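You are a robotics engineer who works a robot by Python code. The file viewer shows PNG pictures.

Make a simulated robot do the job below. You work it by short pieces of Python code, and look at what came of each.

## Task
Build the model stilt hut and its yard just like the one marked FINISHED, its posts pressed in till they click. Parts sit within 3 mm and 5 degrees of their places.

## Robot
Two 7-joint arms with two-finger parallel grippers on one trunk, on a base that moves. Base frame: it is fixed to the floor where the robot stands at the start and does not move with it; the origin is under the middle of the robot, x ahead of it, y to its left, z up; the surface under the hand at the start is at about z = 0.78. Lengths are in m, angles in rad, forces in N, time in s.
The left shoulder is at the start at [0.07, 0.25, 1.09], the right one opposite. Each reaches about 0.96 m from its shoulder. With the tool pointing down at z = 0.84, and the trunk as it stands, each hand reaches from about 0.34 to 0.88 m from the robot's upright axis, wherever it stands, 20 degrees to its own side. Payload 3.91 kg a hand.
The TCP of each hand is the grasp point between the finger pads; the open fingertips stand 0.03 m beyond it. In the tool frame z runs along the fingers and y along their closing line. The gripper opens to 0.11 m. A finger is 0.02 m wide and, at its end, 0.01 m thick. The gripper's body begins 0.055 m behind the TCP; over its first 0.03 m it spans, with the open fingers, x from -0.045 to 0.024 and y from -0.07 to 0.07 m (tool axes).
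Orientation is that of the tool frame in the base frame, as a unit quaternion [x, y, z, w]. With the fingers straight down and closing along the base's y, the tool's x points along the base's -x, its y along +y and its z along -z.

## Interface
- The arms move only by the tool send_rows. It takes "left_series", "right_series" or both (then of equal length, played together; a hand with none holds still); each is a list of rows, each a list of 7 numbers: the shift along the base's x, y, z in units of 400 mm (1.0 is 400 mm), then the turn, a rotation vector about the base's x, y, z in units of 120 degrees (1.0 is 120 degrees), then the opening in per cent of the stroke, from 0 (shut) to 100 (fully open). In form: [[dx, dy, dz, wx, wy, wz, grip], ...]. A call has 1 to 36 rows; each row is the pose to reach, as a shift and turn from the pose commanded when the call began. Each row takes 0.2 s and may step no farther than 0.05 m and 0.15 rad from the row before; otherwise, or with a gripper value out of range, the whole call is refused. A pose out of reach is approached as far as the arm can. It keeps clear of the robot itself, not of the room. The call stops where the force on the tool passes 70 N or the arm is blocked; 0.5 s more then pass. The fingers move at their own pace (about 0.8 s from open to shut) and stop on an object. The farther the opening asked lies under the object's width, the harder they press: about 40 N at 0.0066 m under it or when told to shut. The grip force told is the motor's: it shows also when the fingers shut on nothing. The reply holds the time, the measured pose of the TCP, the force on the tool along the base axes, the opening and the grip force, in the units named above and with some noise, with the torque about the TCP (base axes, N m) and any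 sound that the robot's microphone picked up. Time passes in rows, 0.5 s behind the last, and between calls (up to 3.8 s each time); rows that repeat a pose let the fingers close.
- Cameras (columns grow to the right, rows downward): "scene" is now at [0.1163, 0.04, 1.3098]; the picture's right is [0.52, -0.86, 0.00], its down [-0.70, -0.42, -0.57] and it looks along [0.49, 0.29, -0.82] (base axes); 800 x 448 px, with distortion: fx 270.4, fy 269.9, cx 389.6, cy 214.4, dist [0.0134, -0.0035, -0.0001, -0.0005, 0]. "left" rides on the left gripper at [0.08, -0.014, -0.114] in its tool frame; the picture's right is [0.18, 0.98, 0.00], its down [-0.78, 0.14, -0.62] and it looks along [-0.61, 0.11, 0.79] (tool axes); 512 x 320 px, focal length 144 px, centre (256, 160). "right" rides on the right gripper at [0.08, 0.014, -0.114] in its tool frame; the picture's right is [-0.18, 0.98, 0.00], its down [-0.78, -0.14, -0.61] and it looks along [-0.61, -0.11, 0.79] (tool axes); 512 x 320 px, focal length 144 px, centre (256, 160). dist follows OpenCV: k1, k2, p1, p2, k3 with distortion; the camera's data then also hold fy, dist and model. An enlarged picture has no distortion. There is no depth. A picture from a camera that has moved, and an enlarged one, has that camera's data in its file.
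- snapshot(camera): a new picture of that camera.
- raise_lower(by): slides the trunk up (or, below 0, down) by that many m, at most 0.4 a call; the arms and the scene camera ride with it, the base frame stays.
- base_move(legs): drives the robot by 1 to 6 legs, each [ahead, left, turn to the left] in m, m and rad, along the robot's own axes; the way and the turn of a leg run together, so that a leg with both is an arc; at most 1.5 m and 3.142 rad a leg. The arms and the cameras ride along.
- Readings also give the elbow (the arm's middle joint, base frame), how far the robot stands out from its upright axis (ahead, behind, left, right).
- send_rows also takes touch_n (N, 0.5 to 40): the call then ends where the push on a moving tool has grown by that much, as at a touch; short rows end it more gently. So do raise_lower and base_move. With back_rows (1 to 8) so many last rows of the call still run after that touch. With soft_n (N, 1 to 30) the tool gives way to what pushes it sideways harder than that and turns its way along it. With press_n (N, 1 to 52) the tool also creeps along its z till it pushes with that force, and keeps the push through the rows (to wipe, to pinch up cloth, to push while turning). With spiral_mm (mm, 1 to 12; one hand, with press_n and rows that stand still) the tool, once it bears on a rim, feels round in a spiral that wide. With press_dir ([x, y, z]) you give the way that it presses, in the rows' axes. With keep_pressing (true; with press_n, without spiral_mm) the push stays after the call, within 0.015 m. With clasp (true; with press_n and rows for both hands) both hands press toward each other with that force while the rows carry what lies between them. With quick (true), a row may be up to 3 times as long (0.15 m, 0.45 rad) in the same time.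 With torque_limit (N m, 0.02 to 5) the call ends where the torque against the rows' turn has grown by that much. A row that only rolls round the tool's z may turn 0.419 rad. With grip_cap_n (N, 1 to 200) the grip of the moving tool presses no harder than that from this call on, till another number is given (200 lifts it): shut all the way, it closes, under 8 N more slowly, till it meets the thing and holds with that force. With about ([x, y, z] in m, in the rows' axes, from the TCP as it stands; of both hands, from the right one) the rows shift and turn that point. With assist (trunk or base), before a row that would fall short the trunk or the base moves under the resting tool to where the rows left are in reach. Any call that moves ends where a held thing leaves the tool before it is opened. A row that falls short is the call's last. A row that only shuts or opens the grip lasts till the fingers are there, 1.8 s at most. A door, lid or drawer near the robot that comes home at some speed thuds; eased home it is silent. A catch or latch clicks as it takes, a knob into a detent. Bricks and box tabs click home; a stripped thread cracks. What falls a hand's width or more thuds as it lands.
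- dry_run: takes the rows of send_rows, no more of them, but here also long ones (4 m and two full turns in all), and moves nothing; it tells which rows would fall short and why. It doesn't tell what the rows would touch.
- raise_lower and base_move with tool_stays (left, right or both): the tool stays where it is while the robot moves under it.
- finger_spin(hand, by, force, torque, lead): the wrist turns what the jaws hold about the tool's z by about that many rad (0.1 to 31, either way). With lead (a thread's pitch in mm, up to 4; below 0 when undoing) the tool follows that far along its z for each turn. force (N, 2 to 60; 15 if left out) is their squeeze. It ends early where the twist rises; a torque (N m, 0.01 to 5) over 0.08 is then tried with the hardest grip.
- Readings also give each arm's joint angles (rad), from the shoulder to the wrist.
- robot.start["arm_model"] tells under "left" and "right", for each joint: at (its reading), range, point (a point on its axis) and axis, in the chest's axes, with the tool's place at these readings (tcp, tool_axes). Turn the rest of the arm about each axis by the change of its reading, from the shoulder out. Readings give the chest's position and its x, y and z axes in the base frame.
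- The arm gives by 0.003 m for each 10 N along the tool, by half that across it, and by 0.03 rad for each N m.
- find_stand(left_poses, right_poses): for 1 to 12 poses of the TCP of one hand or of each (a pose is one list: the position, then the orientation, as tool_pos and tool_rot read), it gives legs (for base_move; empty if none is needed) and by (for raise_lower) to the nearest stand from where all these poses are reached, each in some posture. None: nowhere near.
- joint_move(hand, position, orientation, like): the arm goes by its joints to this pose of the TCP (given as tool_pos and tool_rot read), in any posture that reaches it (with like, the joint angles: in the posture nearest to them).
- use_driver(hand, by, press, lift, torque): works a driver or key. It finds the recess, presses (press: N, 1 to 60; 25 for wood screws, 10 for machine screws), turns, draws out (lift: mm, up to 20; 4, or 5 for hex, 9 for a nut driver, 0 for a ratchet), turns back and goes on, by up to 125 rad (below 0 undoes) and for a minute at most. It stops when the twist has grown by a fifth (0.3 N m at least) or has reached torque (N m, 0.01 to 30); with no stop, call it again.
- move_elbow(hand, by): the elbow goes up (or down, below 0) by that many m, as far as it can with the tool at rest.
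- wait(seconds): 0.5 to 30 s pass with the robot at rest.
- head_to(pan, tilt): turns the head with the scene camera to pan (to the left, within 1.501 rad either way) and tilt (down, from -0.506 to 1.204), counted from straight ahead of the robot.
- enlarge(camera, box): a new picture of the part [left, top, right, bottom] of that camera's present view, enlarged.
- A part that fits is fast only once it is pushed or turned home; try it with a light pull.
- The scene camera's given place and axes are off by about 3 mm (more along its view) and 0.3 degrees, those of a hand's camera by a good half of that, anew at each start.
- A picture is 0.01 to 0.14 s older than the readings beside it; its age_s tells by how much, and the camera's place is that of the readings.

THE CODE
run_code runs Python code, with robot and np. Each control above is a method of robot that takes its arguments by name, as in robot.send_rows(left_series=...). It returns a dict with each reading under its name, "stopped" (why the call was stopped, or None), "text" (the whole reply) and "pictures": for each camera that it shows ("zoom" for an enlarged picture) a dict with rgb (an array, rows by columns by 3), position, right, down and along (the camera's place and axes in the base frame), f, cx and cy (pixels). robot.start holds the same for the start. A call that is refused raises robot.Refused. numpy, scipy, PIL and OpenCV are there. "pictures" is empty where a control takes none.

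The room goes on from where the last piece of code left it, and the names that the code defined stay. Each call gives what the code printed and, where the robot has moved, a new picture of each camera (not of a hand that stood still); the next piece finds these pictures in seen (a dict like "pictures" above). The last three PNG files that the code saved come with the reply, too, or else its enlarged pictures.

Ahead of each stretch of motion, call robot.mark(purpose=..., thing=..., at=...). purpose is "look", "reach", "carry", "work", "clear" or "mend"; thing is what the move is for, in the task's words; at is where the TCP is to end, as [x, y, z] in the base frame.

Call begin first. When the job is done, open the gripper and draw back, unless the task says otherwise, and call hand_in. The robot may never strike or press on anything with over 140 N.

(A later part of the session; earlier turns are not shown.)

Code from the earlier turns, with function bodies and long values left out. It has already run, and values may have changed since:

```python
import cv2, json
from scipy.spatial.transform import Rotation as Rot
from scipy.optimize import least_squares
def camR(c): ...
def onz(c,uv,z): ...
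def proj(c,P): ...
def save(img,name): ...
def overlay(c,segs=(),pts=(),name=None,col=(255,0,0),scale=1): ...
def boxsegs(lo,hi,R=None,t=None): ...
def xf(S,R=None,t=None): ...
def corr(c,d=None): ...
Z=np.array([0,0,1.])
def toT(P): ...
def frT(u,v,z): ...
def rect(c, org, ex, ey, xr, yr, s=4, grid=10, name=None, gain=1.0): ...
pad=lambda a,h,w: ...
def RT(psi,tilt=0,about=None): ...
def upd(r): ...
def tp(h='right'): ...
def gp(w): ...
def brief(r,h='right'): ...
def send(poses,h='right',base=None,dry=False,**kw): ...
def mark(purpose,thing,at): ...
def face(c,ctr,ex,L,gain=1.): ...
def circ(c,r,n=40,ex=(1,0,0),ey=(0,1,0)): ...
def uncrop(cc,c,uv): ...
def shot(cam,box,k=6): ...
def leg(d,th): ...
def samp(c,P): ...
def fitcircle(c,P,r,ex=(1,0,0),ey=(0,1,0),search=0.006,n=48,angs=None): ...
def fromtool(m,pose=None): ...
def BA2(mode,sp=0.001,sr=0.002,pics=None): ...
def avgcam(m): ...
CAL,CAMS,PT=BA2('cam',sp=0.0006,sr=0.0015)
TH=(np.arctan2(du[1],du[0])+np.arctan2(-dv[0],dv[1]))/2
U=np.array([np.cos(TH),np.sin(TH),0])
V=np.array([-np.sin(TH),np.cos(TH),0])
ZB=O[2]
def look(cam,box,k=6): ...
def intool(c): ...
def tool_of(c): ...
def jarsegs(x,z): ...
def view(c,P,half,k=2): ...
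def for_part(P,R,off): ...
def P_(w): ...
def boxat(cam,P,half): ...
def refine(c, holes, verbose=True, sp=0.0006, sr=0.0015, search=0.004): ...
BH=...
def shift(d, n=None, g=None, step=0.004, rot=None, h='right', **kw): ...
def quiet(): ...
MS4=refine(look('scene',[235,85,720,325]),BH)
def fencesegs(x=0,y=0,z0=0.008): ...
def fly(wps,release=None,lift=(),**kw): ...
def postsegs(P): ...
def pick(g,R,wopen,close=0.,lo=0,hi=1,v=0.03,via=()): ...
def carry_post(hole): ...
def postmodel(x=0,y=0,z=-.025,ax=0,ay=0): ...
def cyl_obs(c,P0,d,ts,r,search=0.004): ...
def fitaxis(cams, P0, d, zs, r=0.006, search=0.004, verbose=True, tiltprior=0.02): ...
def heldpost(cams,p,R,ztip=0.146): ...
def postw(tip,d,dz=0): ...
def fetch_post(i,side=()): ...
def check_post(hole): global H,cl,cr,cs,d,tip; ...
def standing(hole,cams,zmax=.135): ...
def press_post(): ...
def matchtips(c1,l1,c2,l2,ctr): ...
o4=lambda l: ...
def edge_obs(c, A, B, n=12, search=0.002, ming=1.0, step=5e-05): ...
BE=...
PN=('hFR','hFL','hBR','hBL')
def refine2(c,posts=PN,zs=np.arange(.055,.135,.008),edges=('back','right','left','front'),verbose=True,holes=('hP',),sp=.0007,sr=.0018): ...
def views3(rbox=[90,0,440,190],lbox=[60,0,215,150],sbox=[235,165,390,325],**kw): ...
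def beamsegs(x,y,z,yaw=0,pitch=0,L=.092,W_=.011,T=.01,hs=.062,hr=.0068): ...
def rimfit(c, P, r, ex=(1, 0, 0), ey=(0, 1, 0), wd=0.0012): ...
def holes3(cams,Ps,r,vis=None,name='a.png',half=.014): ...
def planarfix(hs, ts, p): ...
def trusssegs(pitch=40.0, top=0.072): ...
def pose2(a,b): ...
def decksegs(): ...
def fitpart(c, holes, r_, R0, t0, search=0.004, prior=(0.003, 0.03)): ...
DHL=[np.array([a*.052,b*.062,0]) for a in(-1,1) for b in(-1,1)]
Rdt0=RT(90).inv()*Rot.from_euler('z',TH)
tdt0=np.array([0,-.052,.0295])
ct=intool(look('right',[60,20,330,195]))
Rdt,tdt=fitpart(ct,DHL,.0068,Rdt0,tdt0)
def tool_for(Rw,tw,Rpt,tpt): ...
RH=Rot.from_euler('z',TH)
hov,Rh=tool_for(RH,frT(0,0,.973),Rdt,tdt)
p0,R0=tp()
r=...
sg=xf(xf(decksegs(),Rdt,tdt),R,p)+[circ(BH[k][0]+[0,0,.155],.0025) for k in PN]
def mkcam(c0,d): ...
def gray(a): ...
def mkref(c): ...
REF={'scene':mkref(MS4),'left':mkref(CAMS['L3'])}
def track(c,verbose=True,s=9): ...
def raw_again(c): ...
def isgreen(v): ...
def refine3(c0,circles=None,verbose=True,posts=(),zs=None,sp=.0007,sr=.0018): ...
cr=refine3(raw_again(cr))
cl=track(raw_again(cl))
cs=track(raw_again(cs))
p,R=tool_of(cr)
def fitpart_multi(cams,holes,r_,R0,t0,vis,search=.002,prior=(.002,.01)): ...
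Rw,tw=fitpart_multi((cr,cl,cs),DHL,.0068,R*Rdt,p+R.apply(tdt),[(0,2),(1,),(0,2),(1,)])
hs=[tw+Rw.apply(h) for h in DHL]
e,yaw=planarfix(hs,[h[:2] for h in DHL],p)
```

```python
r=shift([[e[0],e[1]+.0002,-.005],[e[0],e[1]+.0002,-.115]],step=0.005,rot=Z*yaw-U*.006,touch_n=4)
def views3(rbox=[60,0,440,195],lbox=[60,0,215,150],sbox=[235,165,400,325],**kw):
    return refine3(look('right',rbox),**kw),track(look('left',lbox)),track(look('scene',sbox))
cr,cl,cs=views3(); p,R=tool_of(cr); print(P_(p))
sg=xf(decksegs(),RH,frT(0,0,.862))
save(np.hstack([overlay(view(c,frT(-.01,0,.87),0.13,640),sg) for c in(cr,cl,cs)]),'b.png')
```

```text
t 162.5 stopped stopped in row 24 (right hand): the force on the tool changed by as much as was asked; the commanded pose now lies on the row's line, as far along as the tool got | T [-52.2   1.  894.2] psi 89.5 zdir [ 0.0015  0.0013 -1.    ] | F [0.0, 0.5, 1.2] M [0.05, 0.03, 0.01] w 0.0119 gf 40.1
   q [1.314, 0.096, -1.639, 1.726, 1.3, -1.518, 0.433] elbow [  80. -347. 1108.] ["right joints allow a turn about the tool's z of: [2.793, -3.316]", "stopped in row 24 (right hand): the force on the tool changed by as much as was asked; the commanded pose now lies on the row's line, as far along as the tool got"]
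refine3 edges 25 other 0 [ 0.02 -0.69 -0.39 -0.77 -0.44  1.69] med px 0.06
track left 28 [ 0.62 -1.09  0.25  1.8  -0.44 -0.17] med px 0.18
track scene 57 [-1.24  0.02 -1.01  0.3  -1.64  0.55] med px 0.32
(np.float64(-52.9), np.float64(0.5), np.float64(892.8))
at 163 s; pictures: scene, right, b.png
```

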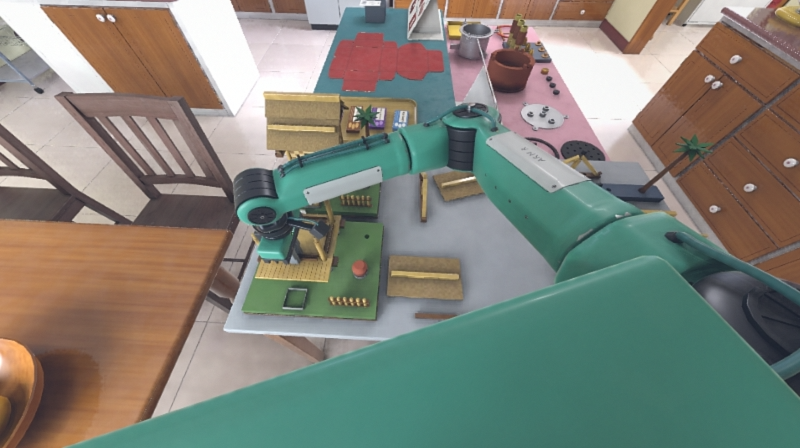

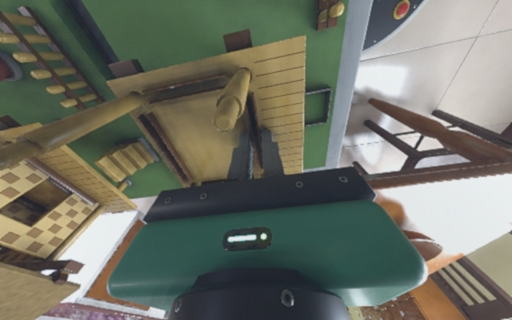

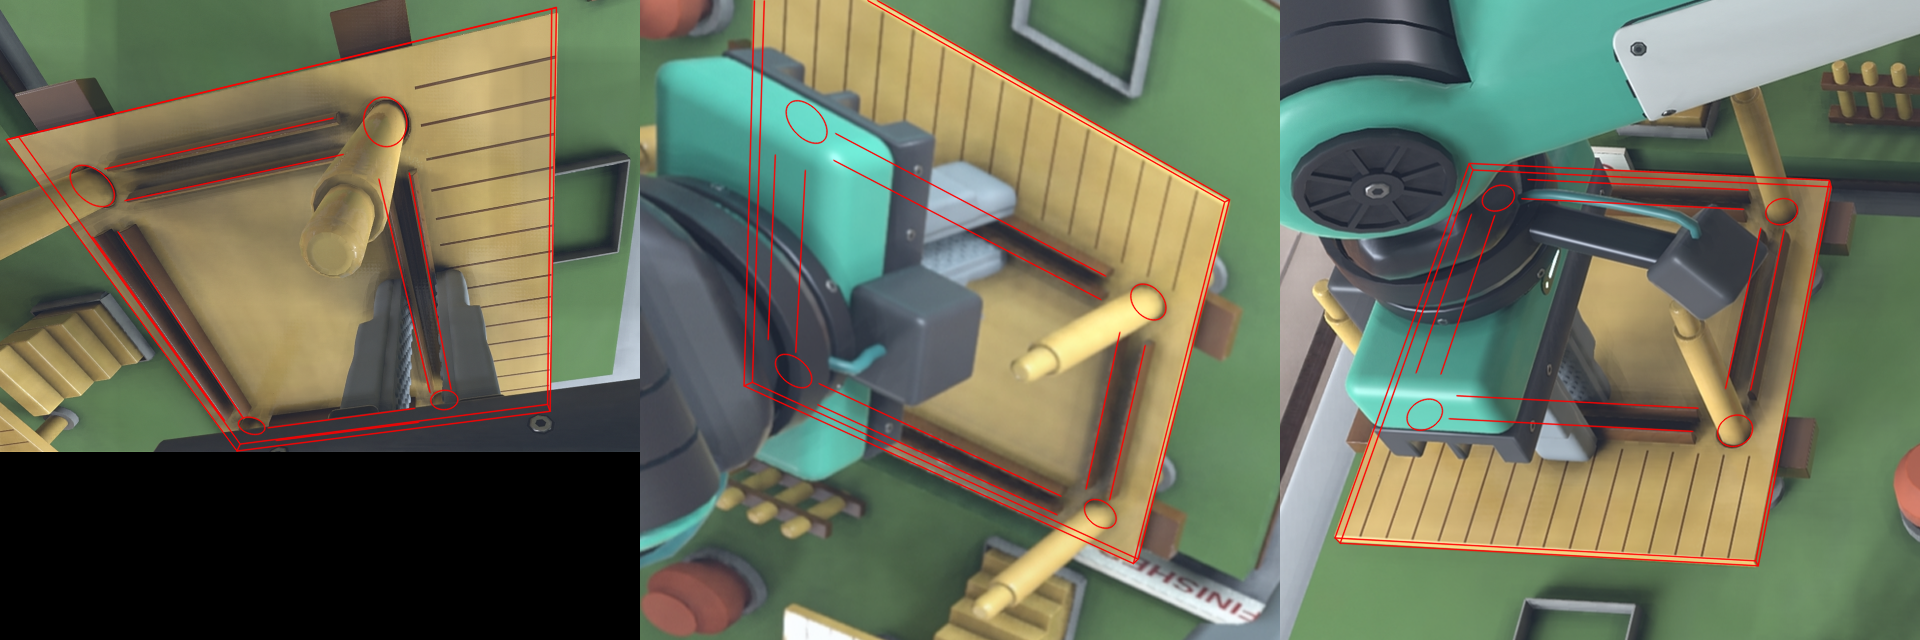

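```python
def hits(o,P,boxes,eps=0.0008):
    # is the ray from o to P blocked by one of the boxes (lo,hi,R,t)?
    for lo,hi,R,t in boxes:
        a=R.inv().apply(o-t); b=R.inv().apply(P-t); d=b-a; d[np.abs(d)<1e-12]=1e-12
        t1=(np.array(lo)-a)/d; t2=(np.array(hi)-a)/d; tn=np.minimum(t1,t2).max(); tf=np.maximum(t1,t2).min()
        if tn<tf and tf>0 and tn<1-eps/np.linalg.norm(d) and (min(tf,1)-max(tn,0))*np.linalg.norm(d)>eps: return True
    return False
def handboxes(p,R,w,own=False):
    B=[((-.012,w/2-.001,-.056),(.012,w/2+.018,.032),R,p),((-.012,-w/2-.018,-.056),(.012,-w/2+.001,.032),R,p),((-.028,-.06,-.105),(.028,.06,-.052),R,p),((-.047,-.03,-.115),(0,.03,-.07),R,p)]
    if not own: B+=[((-.045,-.045,-.24),(.045,.045,-.1),R,p),((.03,-.01,-.165),(.11,.04,-.1),R,p)]
    return B
POSTB=[((-.007,-.007,0),(.007,.007,.156),RH,BH[k][0]) for k in PN]
def boxedges(lo,hi):
    E=[]
    for ax in range(3):
        a,b=[i for i in range(3) if i!=ax]
        for i in(lo[a],hi[a]):
            for j in(lo[b],hi[b]):
                A=np.zeros(3);A[a]=i;A[b]=j;B=A.copy();A[ax]=lo[ax];B[ax]=hi[ax];E.append((A,B))
    return E
def fitedges(cams,E,own,R0,t0,occ=lambda c:[],sig=(.002,.002,.002,.01,.01,.01),searches=(.0025,.001,.0006),step=.006,verbose=True):
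    # pose of a part (edges E, own boxes) from several pictures; the prior is in the part's frame
    x=np.zeros(6); pose=lambda x:(R0*Rot.from_rotvec(x[3:]),t0+R0.apply(x[:3]))
    for sr_ in searches:
        R,t=pose(x); L=[]
        for j,c in enumerate(cams):
            bx=[(lo,hi,R,t) for lo,hi in own]+occ(c)
            for A,B in E:
                n=max(1,int(np.linalg.norm(B-A)/step))
                if np.linalg.norm(B-A)<.004: continue
                for P,nn,s,px in edge_obs(c,t+R.apply(A),t+R.apply(B),n,sr_,ming=.8):
                    if hits(c['position'],P,bx): continue
                    a=proj(c,P+nn*s); n2=proj(c,P+nn*(s+1e-4))-a; L.append((j,R.inv().apply(P-t),a,n2/np.linalg.norm(n2)))
        J,Ps,As,Ns=[np.array(a) for a in zip(*L)]
        def res(x):
            R,t=pose(x); W_=t+R.apply(Ps); r=np.zeros(len(J))
            for j,c in enumerate(cams):
                m=J==j
                if m.any(): r[m]=((np.atleast_2d(proj(c,W_[m]))-As[m])*Ns[m]).sum(1)
            return np.r_[r/1.0,x/np.array(sig)]
        so=least_squares(res,x,x_scale=.001,loss='cauchy',f_scale=1.0); x=so.x
    f=np.abs(so.fun[:-6])
    if verbose: print('edge fit',(x*1e3).round(2),[(int((J==j).sum()),int((f[J==j]<1.2).sum())) for j in range(len(cams))])
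    return pose(x)
_track=track
WALL=dict(plain=(.05225,-.7352,.109),door=(.0523,-.8953,.109),winA=(-.0477,-.7354,.089),winB=(-.0477,-.8953,.089))
WT=dict(plain=(.052,0,90),door=(-.052,0,90),winA=(0,.062,0),winB=(0,-.062,0))
PLACED=[]
def fetch_wall(k,lift=.16,release=.026):
    u,v,L=WALL[k]; g=frT(u,v,.883); p0,R0=tp(); gO=gp(.026); mark('reach','wall',g)
    r=fly([(p0+[0,0,lift],R0,gO,.04),(frT(.07,-.42,1.02),RT(80),gO,.2),(g+[0,0,.09],RT(90),gO,.05),(g,RT(90),gO)],release=release,post=[(g,RT(90),0)],endslow=5)
    assert r['stopped'] is None and .003<r['right_width']<.008
    p,R=tp(); global twt,Rwt
    Rwt=Rot.identity(); q=R.inv().apply(frT(u,v,.8777)-p); twt=np.array([q[0],0,q[2]]); print('wall top in tool',twt)
def carry_wall(k):
    u,v,psi=WT[k]; p0,R0=tp(); Rh=RT(psi); hov=frT(u,v,.862+.078+.112)-Rh.apply(twt); mark('carry','wall',hov-[0,0,.112])
    return fly([(p0+[0,0,.14],R0,0,.07),(frT(.07,-.40,1.07),RT(45+psi/2),0,.2),(hov+[0,0,.035],Rh,0,.03),(hov-[0,0,.007],Rh,0)],lift=(.004,.012),endslow=5)
def wallbox(k): L=WALL[k][2]; return ((-L/2,-.003,0),(L/2,.003,.078))
def check_wall(k,sbox=[235,150,400,325]):
    global cr,cl,cs,p,R,Rw,tw
    cr,cl,cs=views3(sbox=sbox); p,R=tool_of(cr); print('tool',P_(p)); b=wallbox(k)
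    occ=lambda c:handboxes(p,R,.006,c['cam']=='right')+POSTB+PLACED
    Rw,tw=fitedges((cr,cl,cs),boxedges(*b),[b],R*Rwt,p+R.apply(twt),occ,sig=(.002,.0005,.002,.004,.01,.004))
    print('bottom ends',[P_(tw+Rw.apply([s*b[1][0],0,.078])) for s in(1,-1)],'top',P_(tw))
    save(np.hstack([overlay(view(c,tw+Rw.apply([0,0,.05]),0.085,640),boxsegs(*b,Rw,tw)) for c in(cr,cl,cs)]),'a.png')
fetch_wall('plain'); r=carry_wall('plain'); check_wall('plain')
```

```text
28 rows: every row is in reach
t 169.9 stopped None | T [  53.5 -737.   882.2] psi 90.07 zdir [ 0.0013 -0.0015 -1.    ] | F [0.7, -0.3, -0.5] M [0.0, 0.0, -0.01] w 0.0051 gf 40.3
   q [1.192, 1.895, -1.688, 1.979, 1.487, -1.084, -1.124] elbow [-254. -857. 1247.] ["right joints allow a turn about the tool's z of: [4.014, -1.745]"]
wall top in tool [-0.0018  0.      0.0045]
26 rows: every row is in reach
t 176.3 stopped None | T [  49.8   -1.4 1049.5] psi 90.07 zdir [ 0.0013 -0.0015 -1.    ] | F [-0.5, 0.2, -0.2] M [-0.01, 0.02, 0.03] w 0.0051 gf 39.8
   q [1.529, 0.164, -1.454, 1.588, 1.527, -1.681, 0.195] elbow [ 101. -369. 1203.] ["right joints allow a turn about the tool's z of: [2.793, -3.142]"]
refine3 edges 32 other 0 [ 0.12 -0.14  0.03  0.21 -0.29  1.88] med px 0.08
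track left 27 [ 0.08 -0.68  0.28  1.67 -1.16 -0.39] med px 0.14
track scene 71 [-1.28  0.79 -0.33 -0.57 -1.51  0.12] med px 0.34
tool (np.float64(49.1), np.float64(-1.3), np.float64(1049.3))
edge fit [-0.77 -0.21 -0.81 -1.37  0.6   0.21] [(52, 44), (73, 67), (72, 66)]
bottom ends [(np.float64(49.6), np.float64(-53.3), np.float64(967.6)), (np.float64(49.2), np.float64(55.7), np.float64(967.5))] top (np.float64(49.3), np.float64(1.3), np.float64(1045.6))
at 176 s; pictures: scene, right, a.png
```

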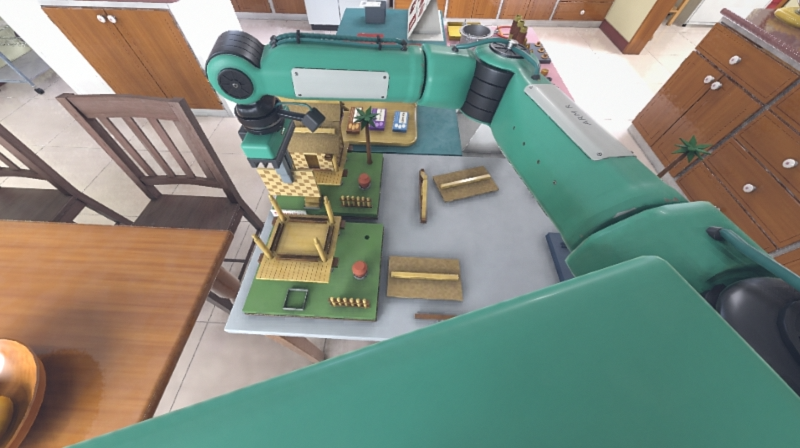

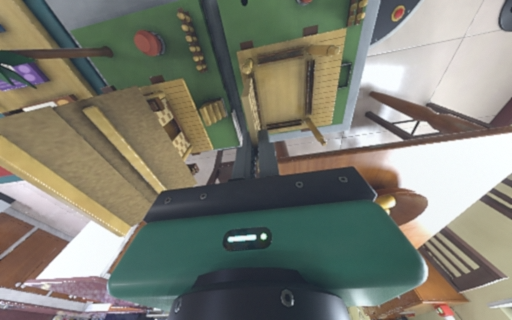

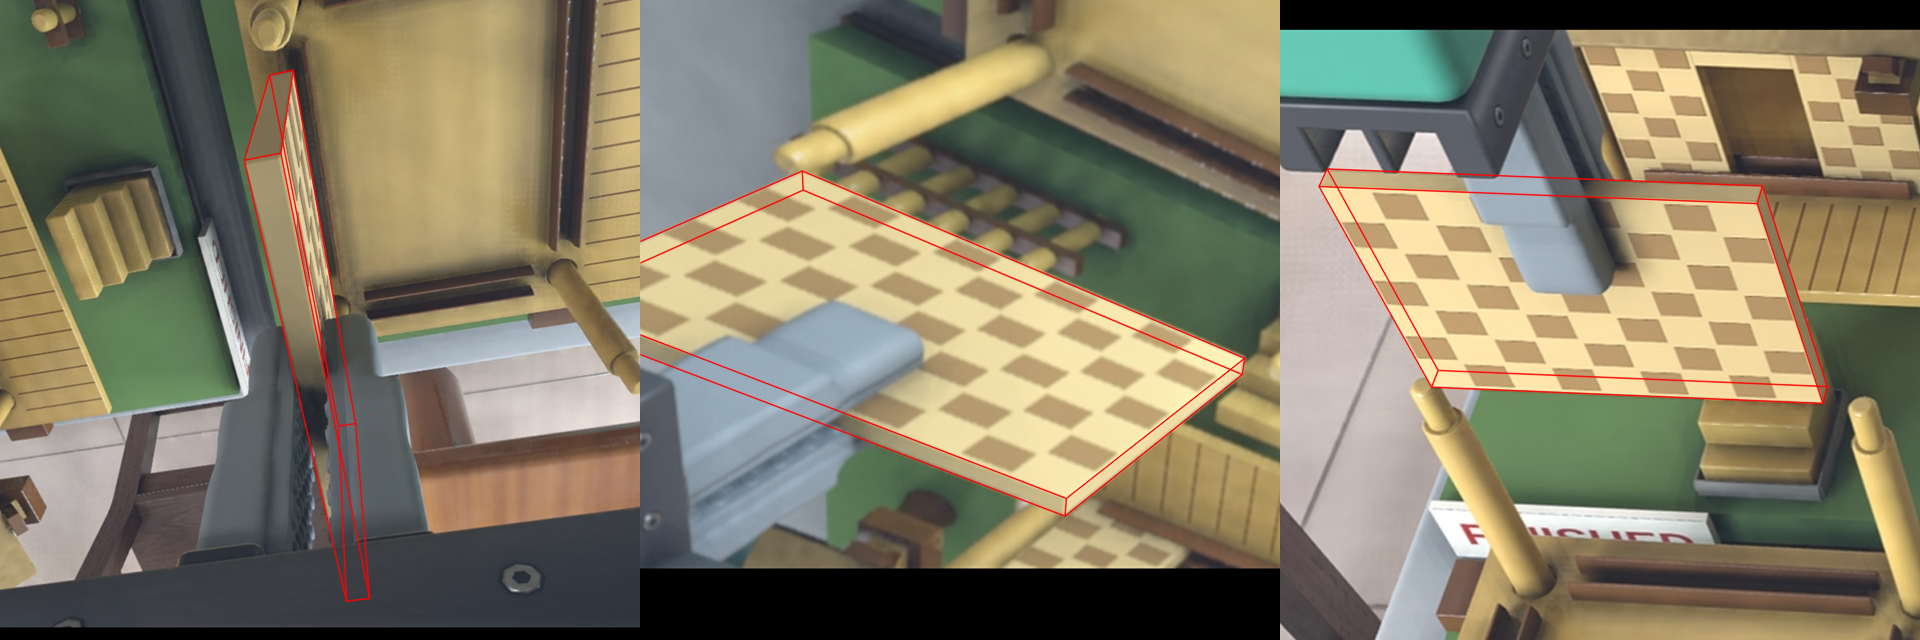

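```python
DB=((-.1045,-.08,-.005),(.0695,.08,0))
DE=[e_ for e_ in boxedges(*DB) if e_[0][2]==0 and e_[1][2]==0]+[(np.array([-.102,y,0]),np.array([-.064,y,0])) for y in[]]
def fitdeck():
    occ=lambda c:handboxes(p,R,.006,c['cam']=='right')+POSTB+PLACED+[(*wallbox('plain'),Rw,tw)]
    a,b=fitedges((cr,cl,cs),DE,[DB],RH,frT(0,0,.862),occ,sig=(.001,.001,.001,.002,.002,.008),searches=(.0012,.0007,.0005)); print('deck',P_(b),(a*RH.inv()).as_rotvec()*1e3); return a,b
Rdk,tdk=fitdeck()
def lower_wall(k,touch=5):
    u,v,psi=WT[k]; L=wallbox(k)[1][0]; ends=[tw+Rw.apply([s*L,0,.078]) for s in(1,-1)]
    al=np.array([0,-1.]) if psi==90 else np.array([-1.,0]); across=np.abs(al[::-1])
    ts=[]
    for s in(1,-1):
        q=np.array([u,v])+s*L*al; qd=toT(tdk+Rdk.apply(np.r_[q,0]))[:2]; ts.append(q+across*((qd-q)@across))
    e,yaw=planarfix(ends,ts,p); dn=Rw.apply([0,0,-1]); rv=np.cross(dn,Z)
    if np.linalg.norm(rv)<.004: rv=rv*0
    m=(ends[0]+ends[1])/2; e=e-np.array([np.cross(rv,m-p)@U,np.cross(rv,m-p)@V])
    r=shift([[e[0],e[1],-.006],[e[0],e[1],.862-m[2]-.003]],step=0.005,rot=rv+Z*yaw,touch_n=touch); return r
r=lower_wall('plain'); twt=R.inv().apply(tw-p); Rwt=R.inv()*Rw; check_wall('plain')
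```

```text
edge fit [ 0.31  0.15  0.82 -2.11  5.09 -5.28] [(76, 75), (96, 80), (96, 95)]
deck (np.float64(0.3), np.float64(0.2), np.float64(862.8)) [-3.0157  4.6107 -5.2848]
fix mm [ 2.93 -1.19] yaw mrad -8.9
t 181.3 stopped stopped in row 22 (right hand): the force on the tool changed by as much as was asked; the commanded pose now lies on the row's line, as far along as the tool got | T [ 53.1  -2.3 953.1] psi 89.66 zdir [ 0.0013 -0.0015 -1.    ] | F [-0.1, 0.8, 0.0] M [0.01, 0.0, -0.03] w 0.0051 gf 40.0
   q [1.408, 0.171, -1.548, 1.567, 1.408, -1.564, 0.182] elbow [  96. -373. 1151.] ["right joints allow a turn about the tool's z of: [2.967, -3.142]", "stopped in row 22 (right hand): the force on the tool changed by as much as was asked; the commanded pose now lies on the row's line, as far along as the tool got"]
refine3 edges 26 other 0 [ 0.54 -0.27  0.41  0.12 -0.5   0.32] med px 0.06
track left 28 [ 0.11 -0.43 -0.05  1.11 -1.2  -0.22] med px 0.17
track scene 44 [-1.49  0.25 -0.68  0.03 -1.87  0.55] med px 0.36
tool (np.float64(52.7), np.float64(-2.5), np.float64(952.8))
edge fit [-0.12 -0.    0.44 -0.58 -2.48 -0.58] [(21, 15), (43, 41), (40, 39)]
bottom ends [(np.float64(52.5), np.float64(-54.3), np.float64(870.6)), (np.float64(53.0), np.float64(54.7), np.float64(870.6))] top (np.float64(52.9), np.float64(0.1), np.float64(948.6))
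at 181 s; pictures: scene, right, a.png
```

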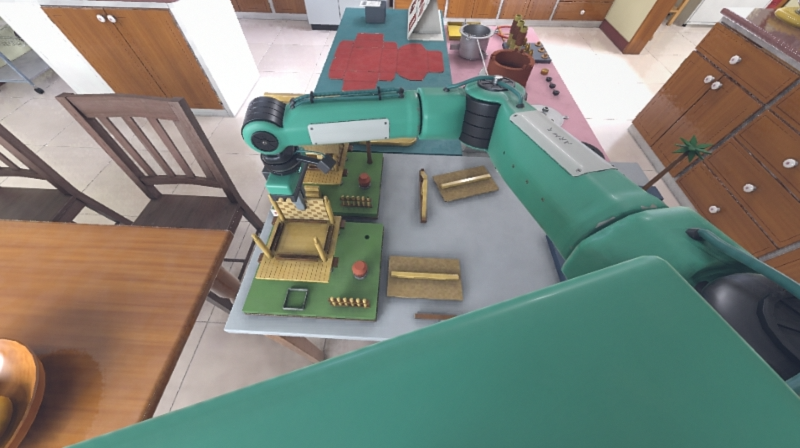

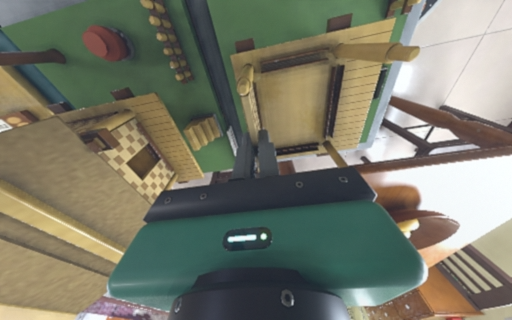

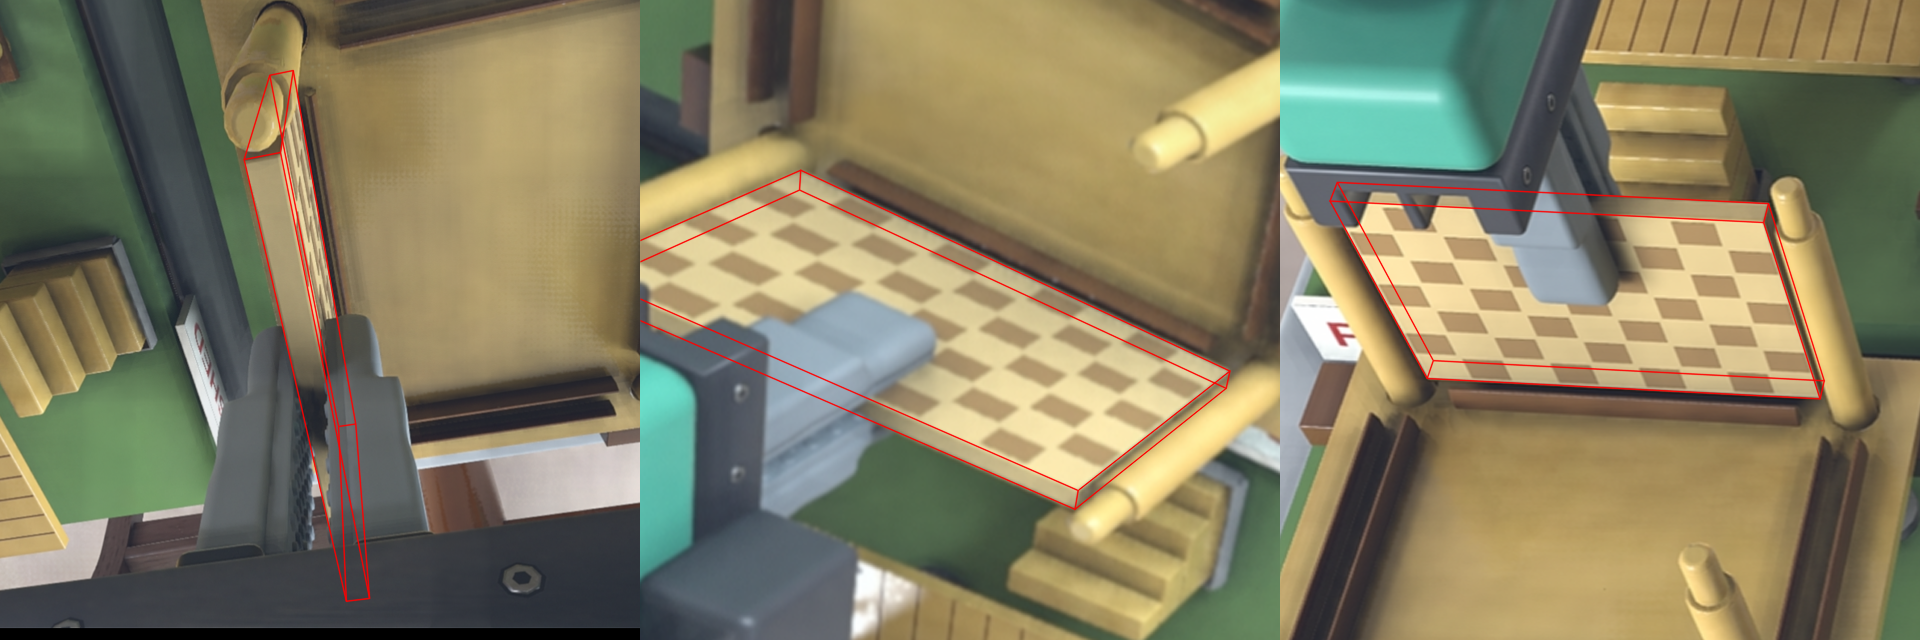

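```python
a=[rect(c,frT(.052,0,.8705),-V,U,(-70,70),(-14,10),s=12,grid=2,gain=1.3) for c in(cr,cl,cs)]
for x in a: x[:12]=0
a+=[rect(c,frT(-.052,0,.8705),-V,U,(-70,70),(-10,10),s=12,grid=2,gain=1.3) for c in(cr,cs)]
save(np.vstack(a),'a.png')
```

```text
at 181 s; pictures: a.png
```

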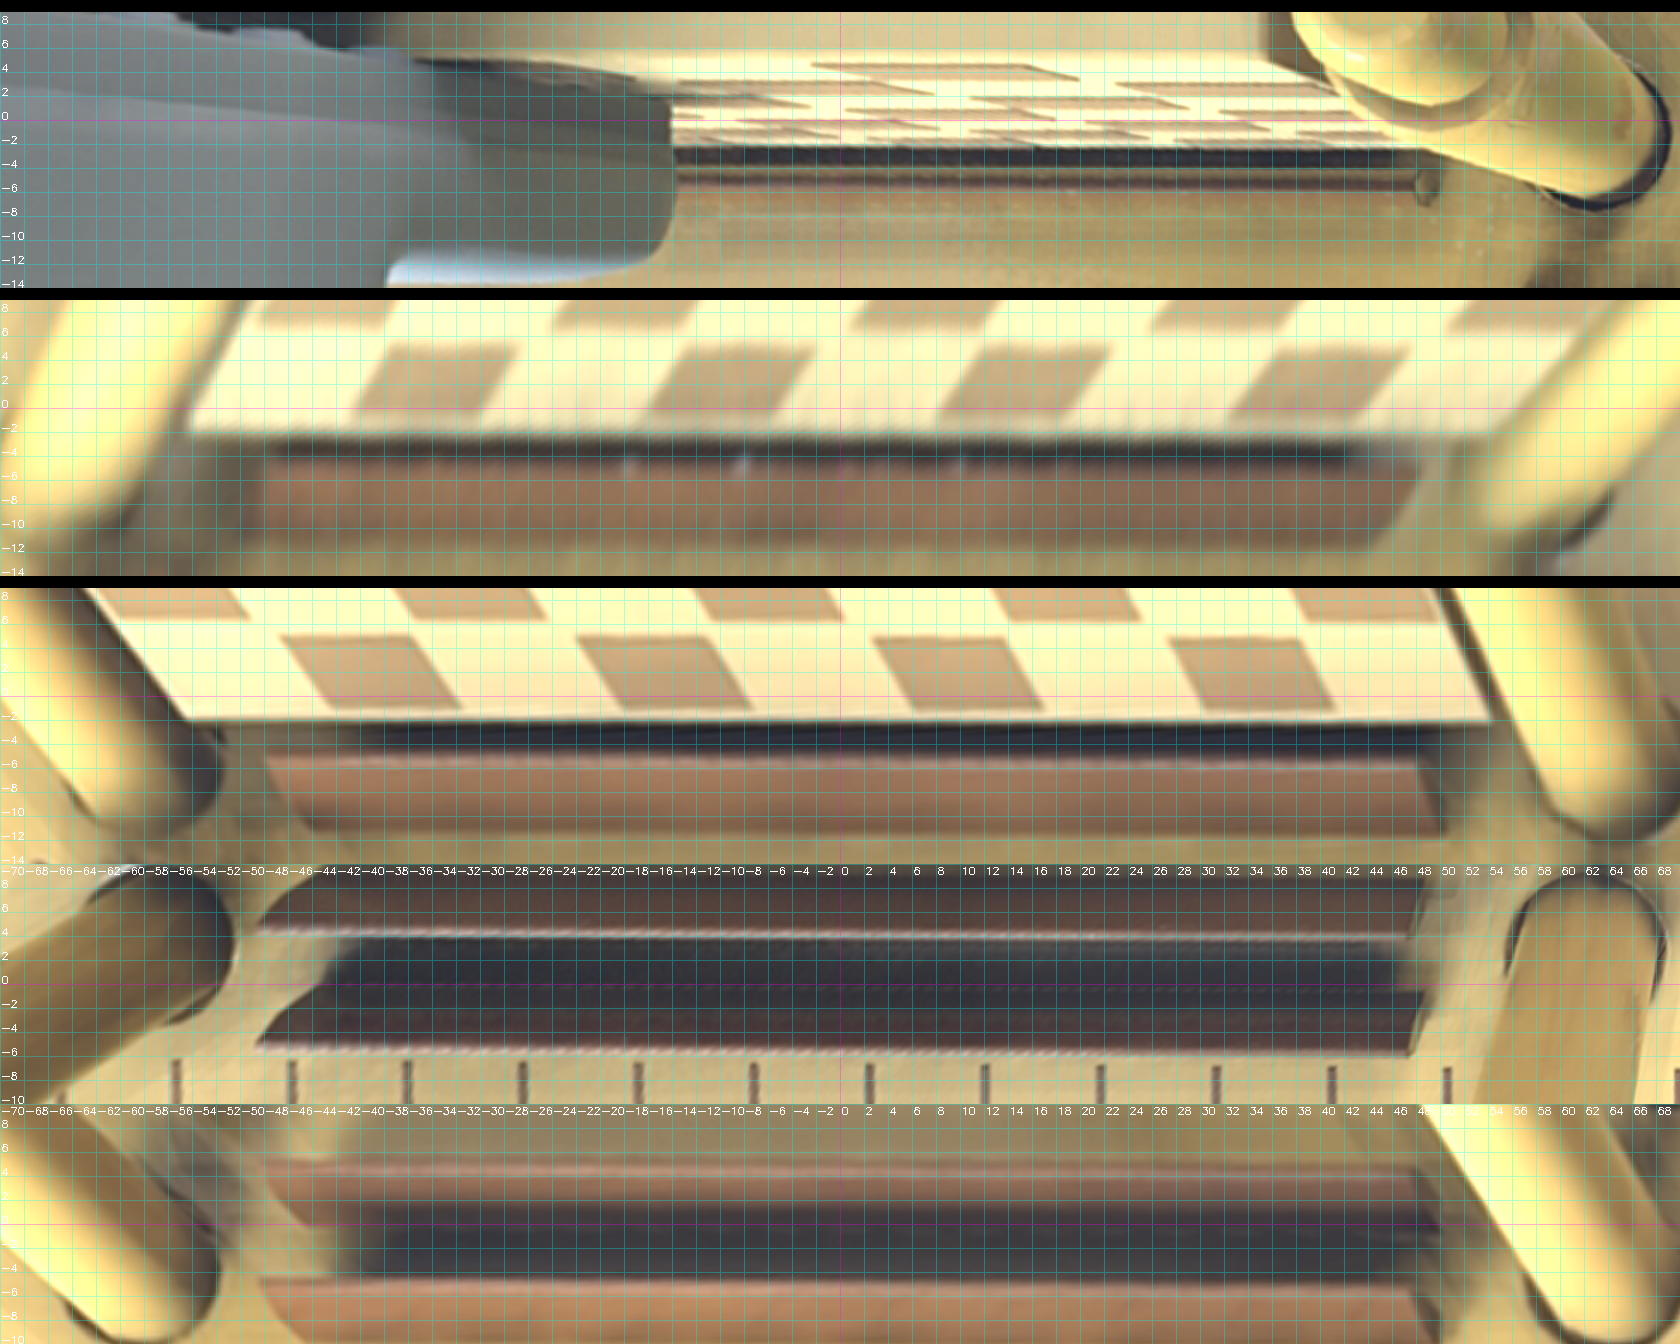

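```python
mark('mend','wall',tp()[0]-[0,0,.008]-U*.0012)
r=shift([[-.0012,0,.0004],[-.0012,0,-.011]],step=0.003,touch_n=5)
twt=R.inv().apply(tw-p); Rwt=R.inv()*Rw; check_wall('plain')
```

```text
t 183.1 stopped stopped in row 5 (right hand): the force on the tool changed by as much as was asked; the commanded pose now lies on the row's line, as far along as the tool got | T [ 52.5  -1.2 946.2] psi 89.82 zdir [-0.0003 -0.0028 -1.    ] | F [-0.1, -0.5, -0.1] M [0.04, 0.03, 0.03] w 0.0051 gf 40.2
   q [1.396, 0.169, -1.553, 1.566, 1.398, -1.555, 0.18] elbow [  95. -372. 1148.] ["right joints allow a turn about the tool's z of: [2.967, -3.142]", "stopped in row 5 (right hand): the force on the tool changed by as much as was asked; the commanded pose now lies on the row's line, as far along as the tool got"]
refine3 edges 26 other 0 [-0.22 -0.52  0.08  0.55  0.55 -0.02] med px 0.16
track left 29 [ 0.18 -0.57  0.18  1.36 -1.07 -0.2 ] med px 0.13
track scene 51 [-1.59 -0.08 -1.04  0.56 -2.19  0.63] med px 0.32
tool (np.float64(52.2), np.float64(-2.2), np.float64(945.0))
edge fit [  0.58   0.77  -1.35  36.33 -11.61  -5.62] [(18, 10), (40, 28), (40, 36)]
bottom ends [(np.float64(54.4), np.float64(-53.7), np.float64(863.6)), (np.float64(54.2), np.float64(55.3), np.float64(864.9))] top (np.float64(51.7), np.float64(-0.1), np.float64(942.2))
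at 183 s; pictures: scene, right, a.png
```

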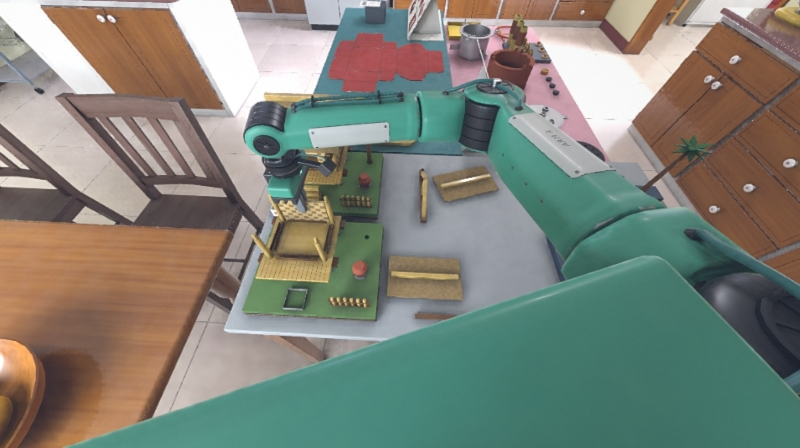

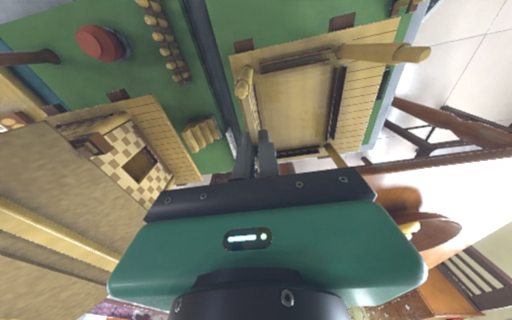

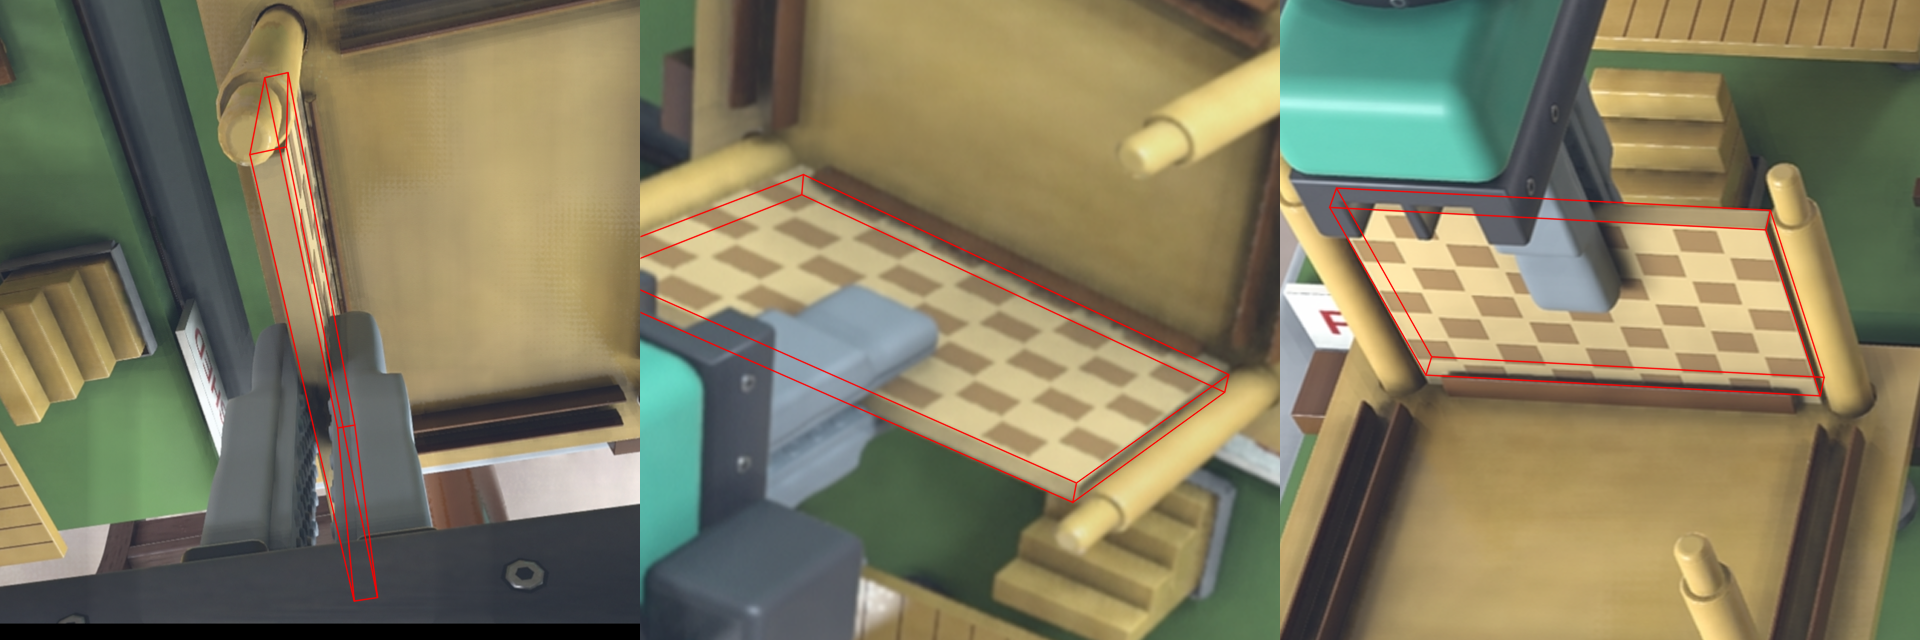

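```python
def track(c,verbose=True,s=9):
    ob=[]; im=c['rgb'].astype(np.float32); sp,sr=(.00015,.0004) if c['cam']=='scene' else (.0005,.0012)
    for P,t in REF[c['cam']]:
        x,y=proj(c,P).astype(int)
        if not(16+s<x<im.shape[1]-17-s and 16+s<y<im.shape[0]-17-s): continue
        m=cv2.matchTemplate(im[y-14-s:y+15+s,x-14-s:x+15+s],t,cv2.TM_CCOEFF_NORMED); iy,ix=np.unravel_index(m.argmax(),m.shape)
        if m.max()<.95 or min(ix,iy)==0 or max(ix,iy)==2*s: continue
        pk=lambda a,b,c_:0.5*(a-c_)/(a-2*b+c_)
        ob.append((P,np.array([x+.5+ix-s+pk(*m[iy,ix-1:ix+2]),y+.5+iy-s+pk(*m[iy-1:iy+2,ix])])))
    if len(ob)<3: print('track: few'); return c
    Ps,UV=[np.array(a) for a in zip(*ob)]
    so=least_squares(lambda d:np.r_[(proj(mkcam(c,d),Ps)-UV).ravel()/1.0,d[:3]/sp,d[3:]/sr],np.zeros(6),x_scale=.001,loss='soft_l1',f_scale=1.5)
    if verbose: print('track',c['cam'],len(ob),(so.x*1e3).round(2),'med px',np.median(np.abs(so.fun[:-6])).round(2))
    return mkcam(c,so.x)
def addplaced(k):
    u,v,psi=WT[k]; PLACED.append((*wallbox(k),RT(psi),frT(u,v,.941)))
addplaced('plain')
fetch_wall('winA',lift=.10); r=carry_wall('winA'); check_wall('winA')
a=[rect(c,frT(0,.062,.871),U,V,(-60,60),(-12,12),s=12,grid=2,gain=1.3) for c in(cr,cl,cs)]+[rect(c,frT(0,-.062,.871),U,V,(-60,60),(-12,12),s=12,grid=2,gain=1.3) for c in(cr,cs)]
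save(np.vstack(a),'b.png')
```

```text
26 rows: every row is in reach
t 190.3 stopped None | T [ -48.5 -738.   882.5] psi 89.59 zdir [ 0.  0. -1.] | F [0.7, -1.0, 1.8] M [-0.01, 0.01, 0.03] w 0.005 gf 39.9
   q [1.302, 2.124, -1.88, 2.182, 1.367, -1.049, -1.124] elbow [-348. -859. 1264.] ["right joints allow a turn about the tool's z of: [4.189, -1.92]"]
wall top in tool [-0.0026  0.      0.0048]
28 rows: every row is in reach
t 196.4 stopped None | T [  -2.8   64.8 1049.1] psi 0.27 zdir [-0.0002 -0.002  -1.    ] | F [0.0, 0.4, -0.6] M [-0.03, -0.02, 0.0] w 0.005 gf 39.7
   q [1.52, -0.023, -1.452, 1.48, 1.508, -1.684, 1.841] elbow [  77. -297. 1201.] ["right joints allow a turn about the tool's z of: [1.222, -4.712]"]
refine3 edges 63 other 2 [-0.18 -0.23  0.17 -0.08  0.59  1.07] med px 0.18
track left 27 [ 0.01 -0.27 -0.06  0.59 -0.55 -0.69] med px 0.16
track scene 53 [-0.19  0.08  1.15  1.52  1.63 -1.07] med px 0.69
tool (np.float64(-3.3), np.float64(64.2), np.float64(1048.3))
edge fit [-0.84  0.31 -1.42  0.32  2.36 -0.92] [(46, 10), (61, 47), (57, 54)]
bottom ends [(np.float64(-44.5), np.float64(64.1), np.float64(967.0)), (np.float64(44.5), np.float64(64.7), np.float64(966.8))] top (np.float64(0.2), np.float64(64.5), np.float64(1044.9))
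at 196 s; pictures: scene, right, a.png, b.png
```

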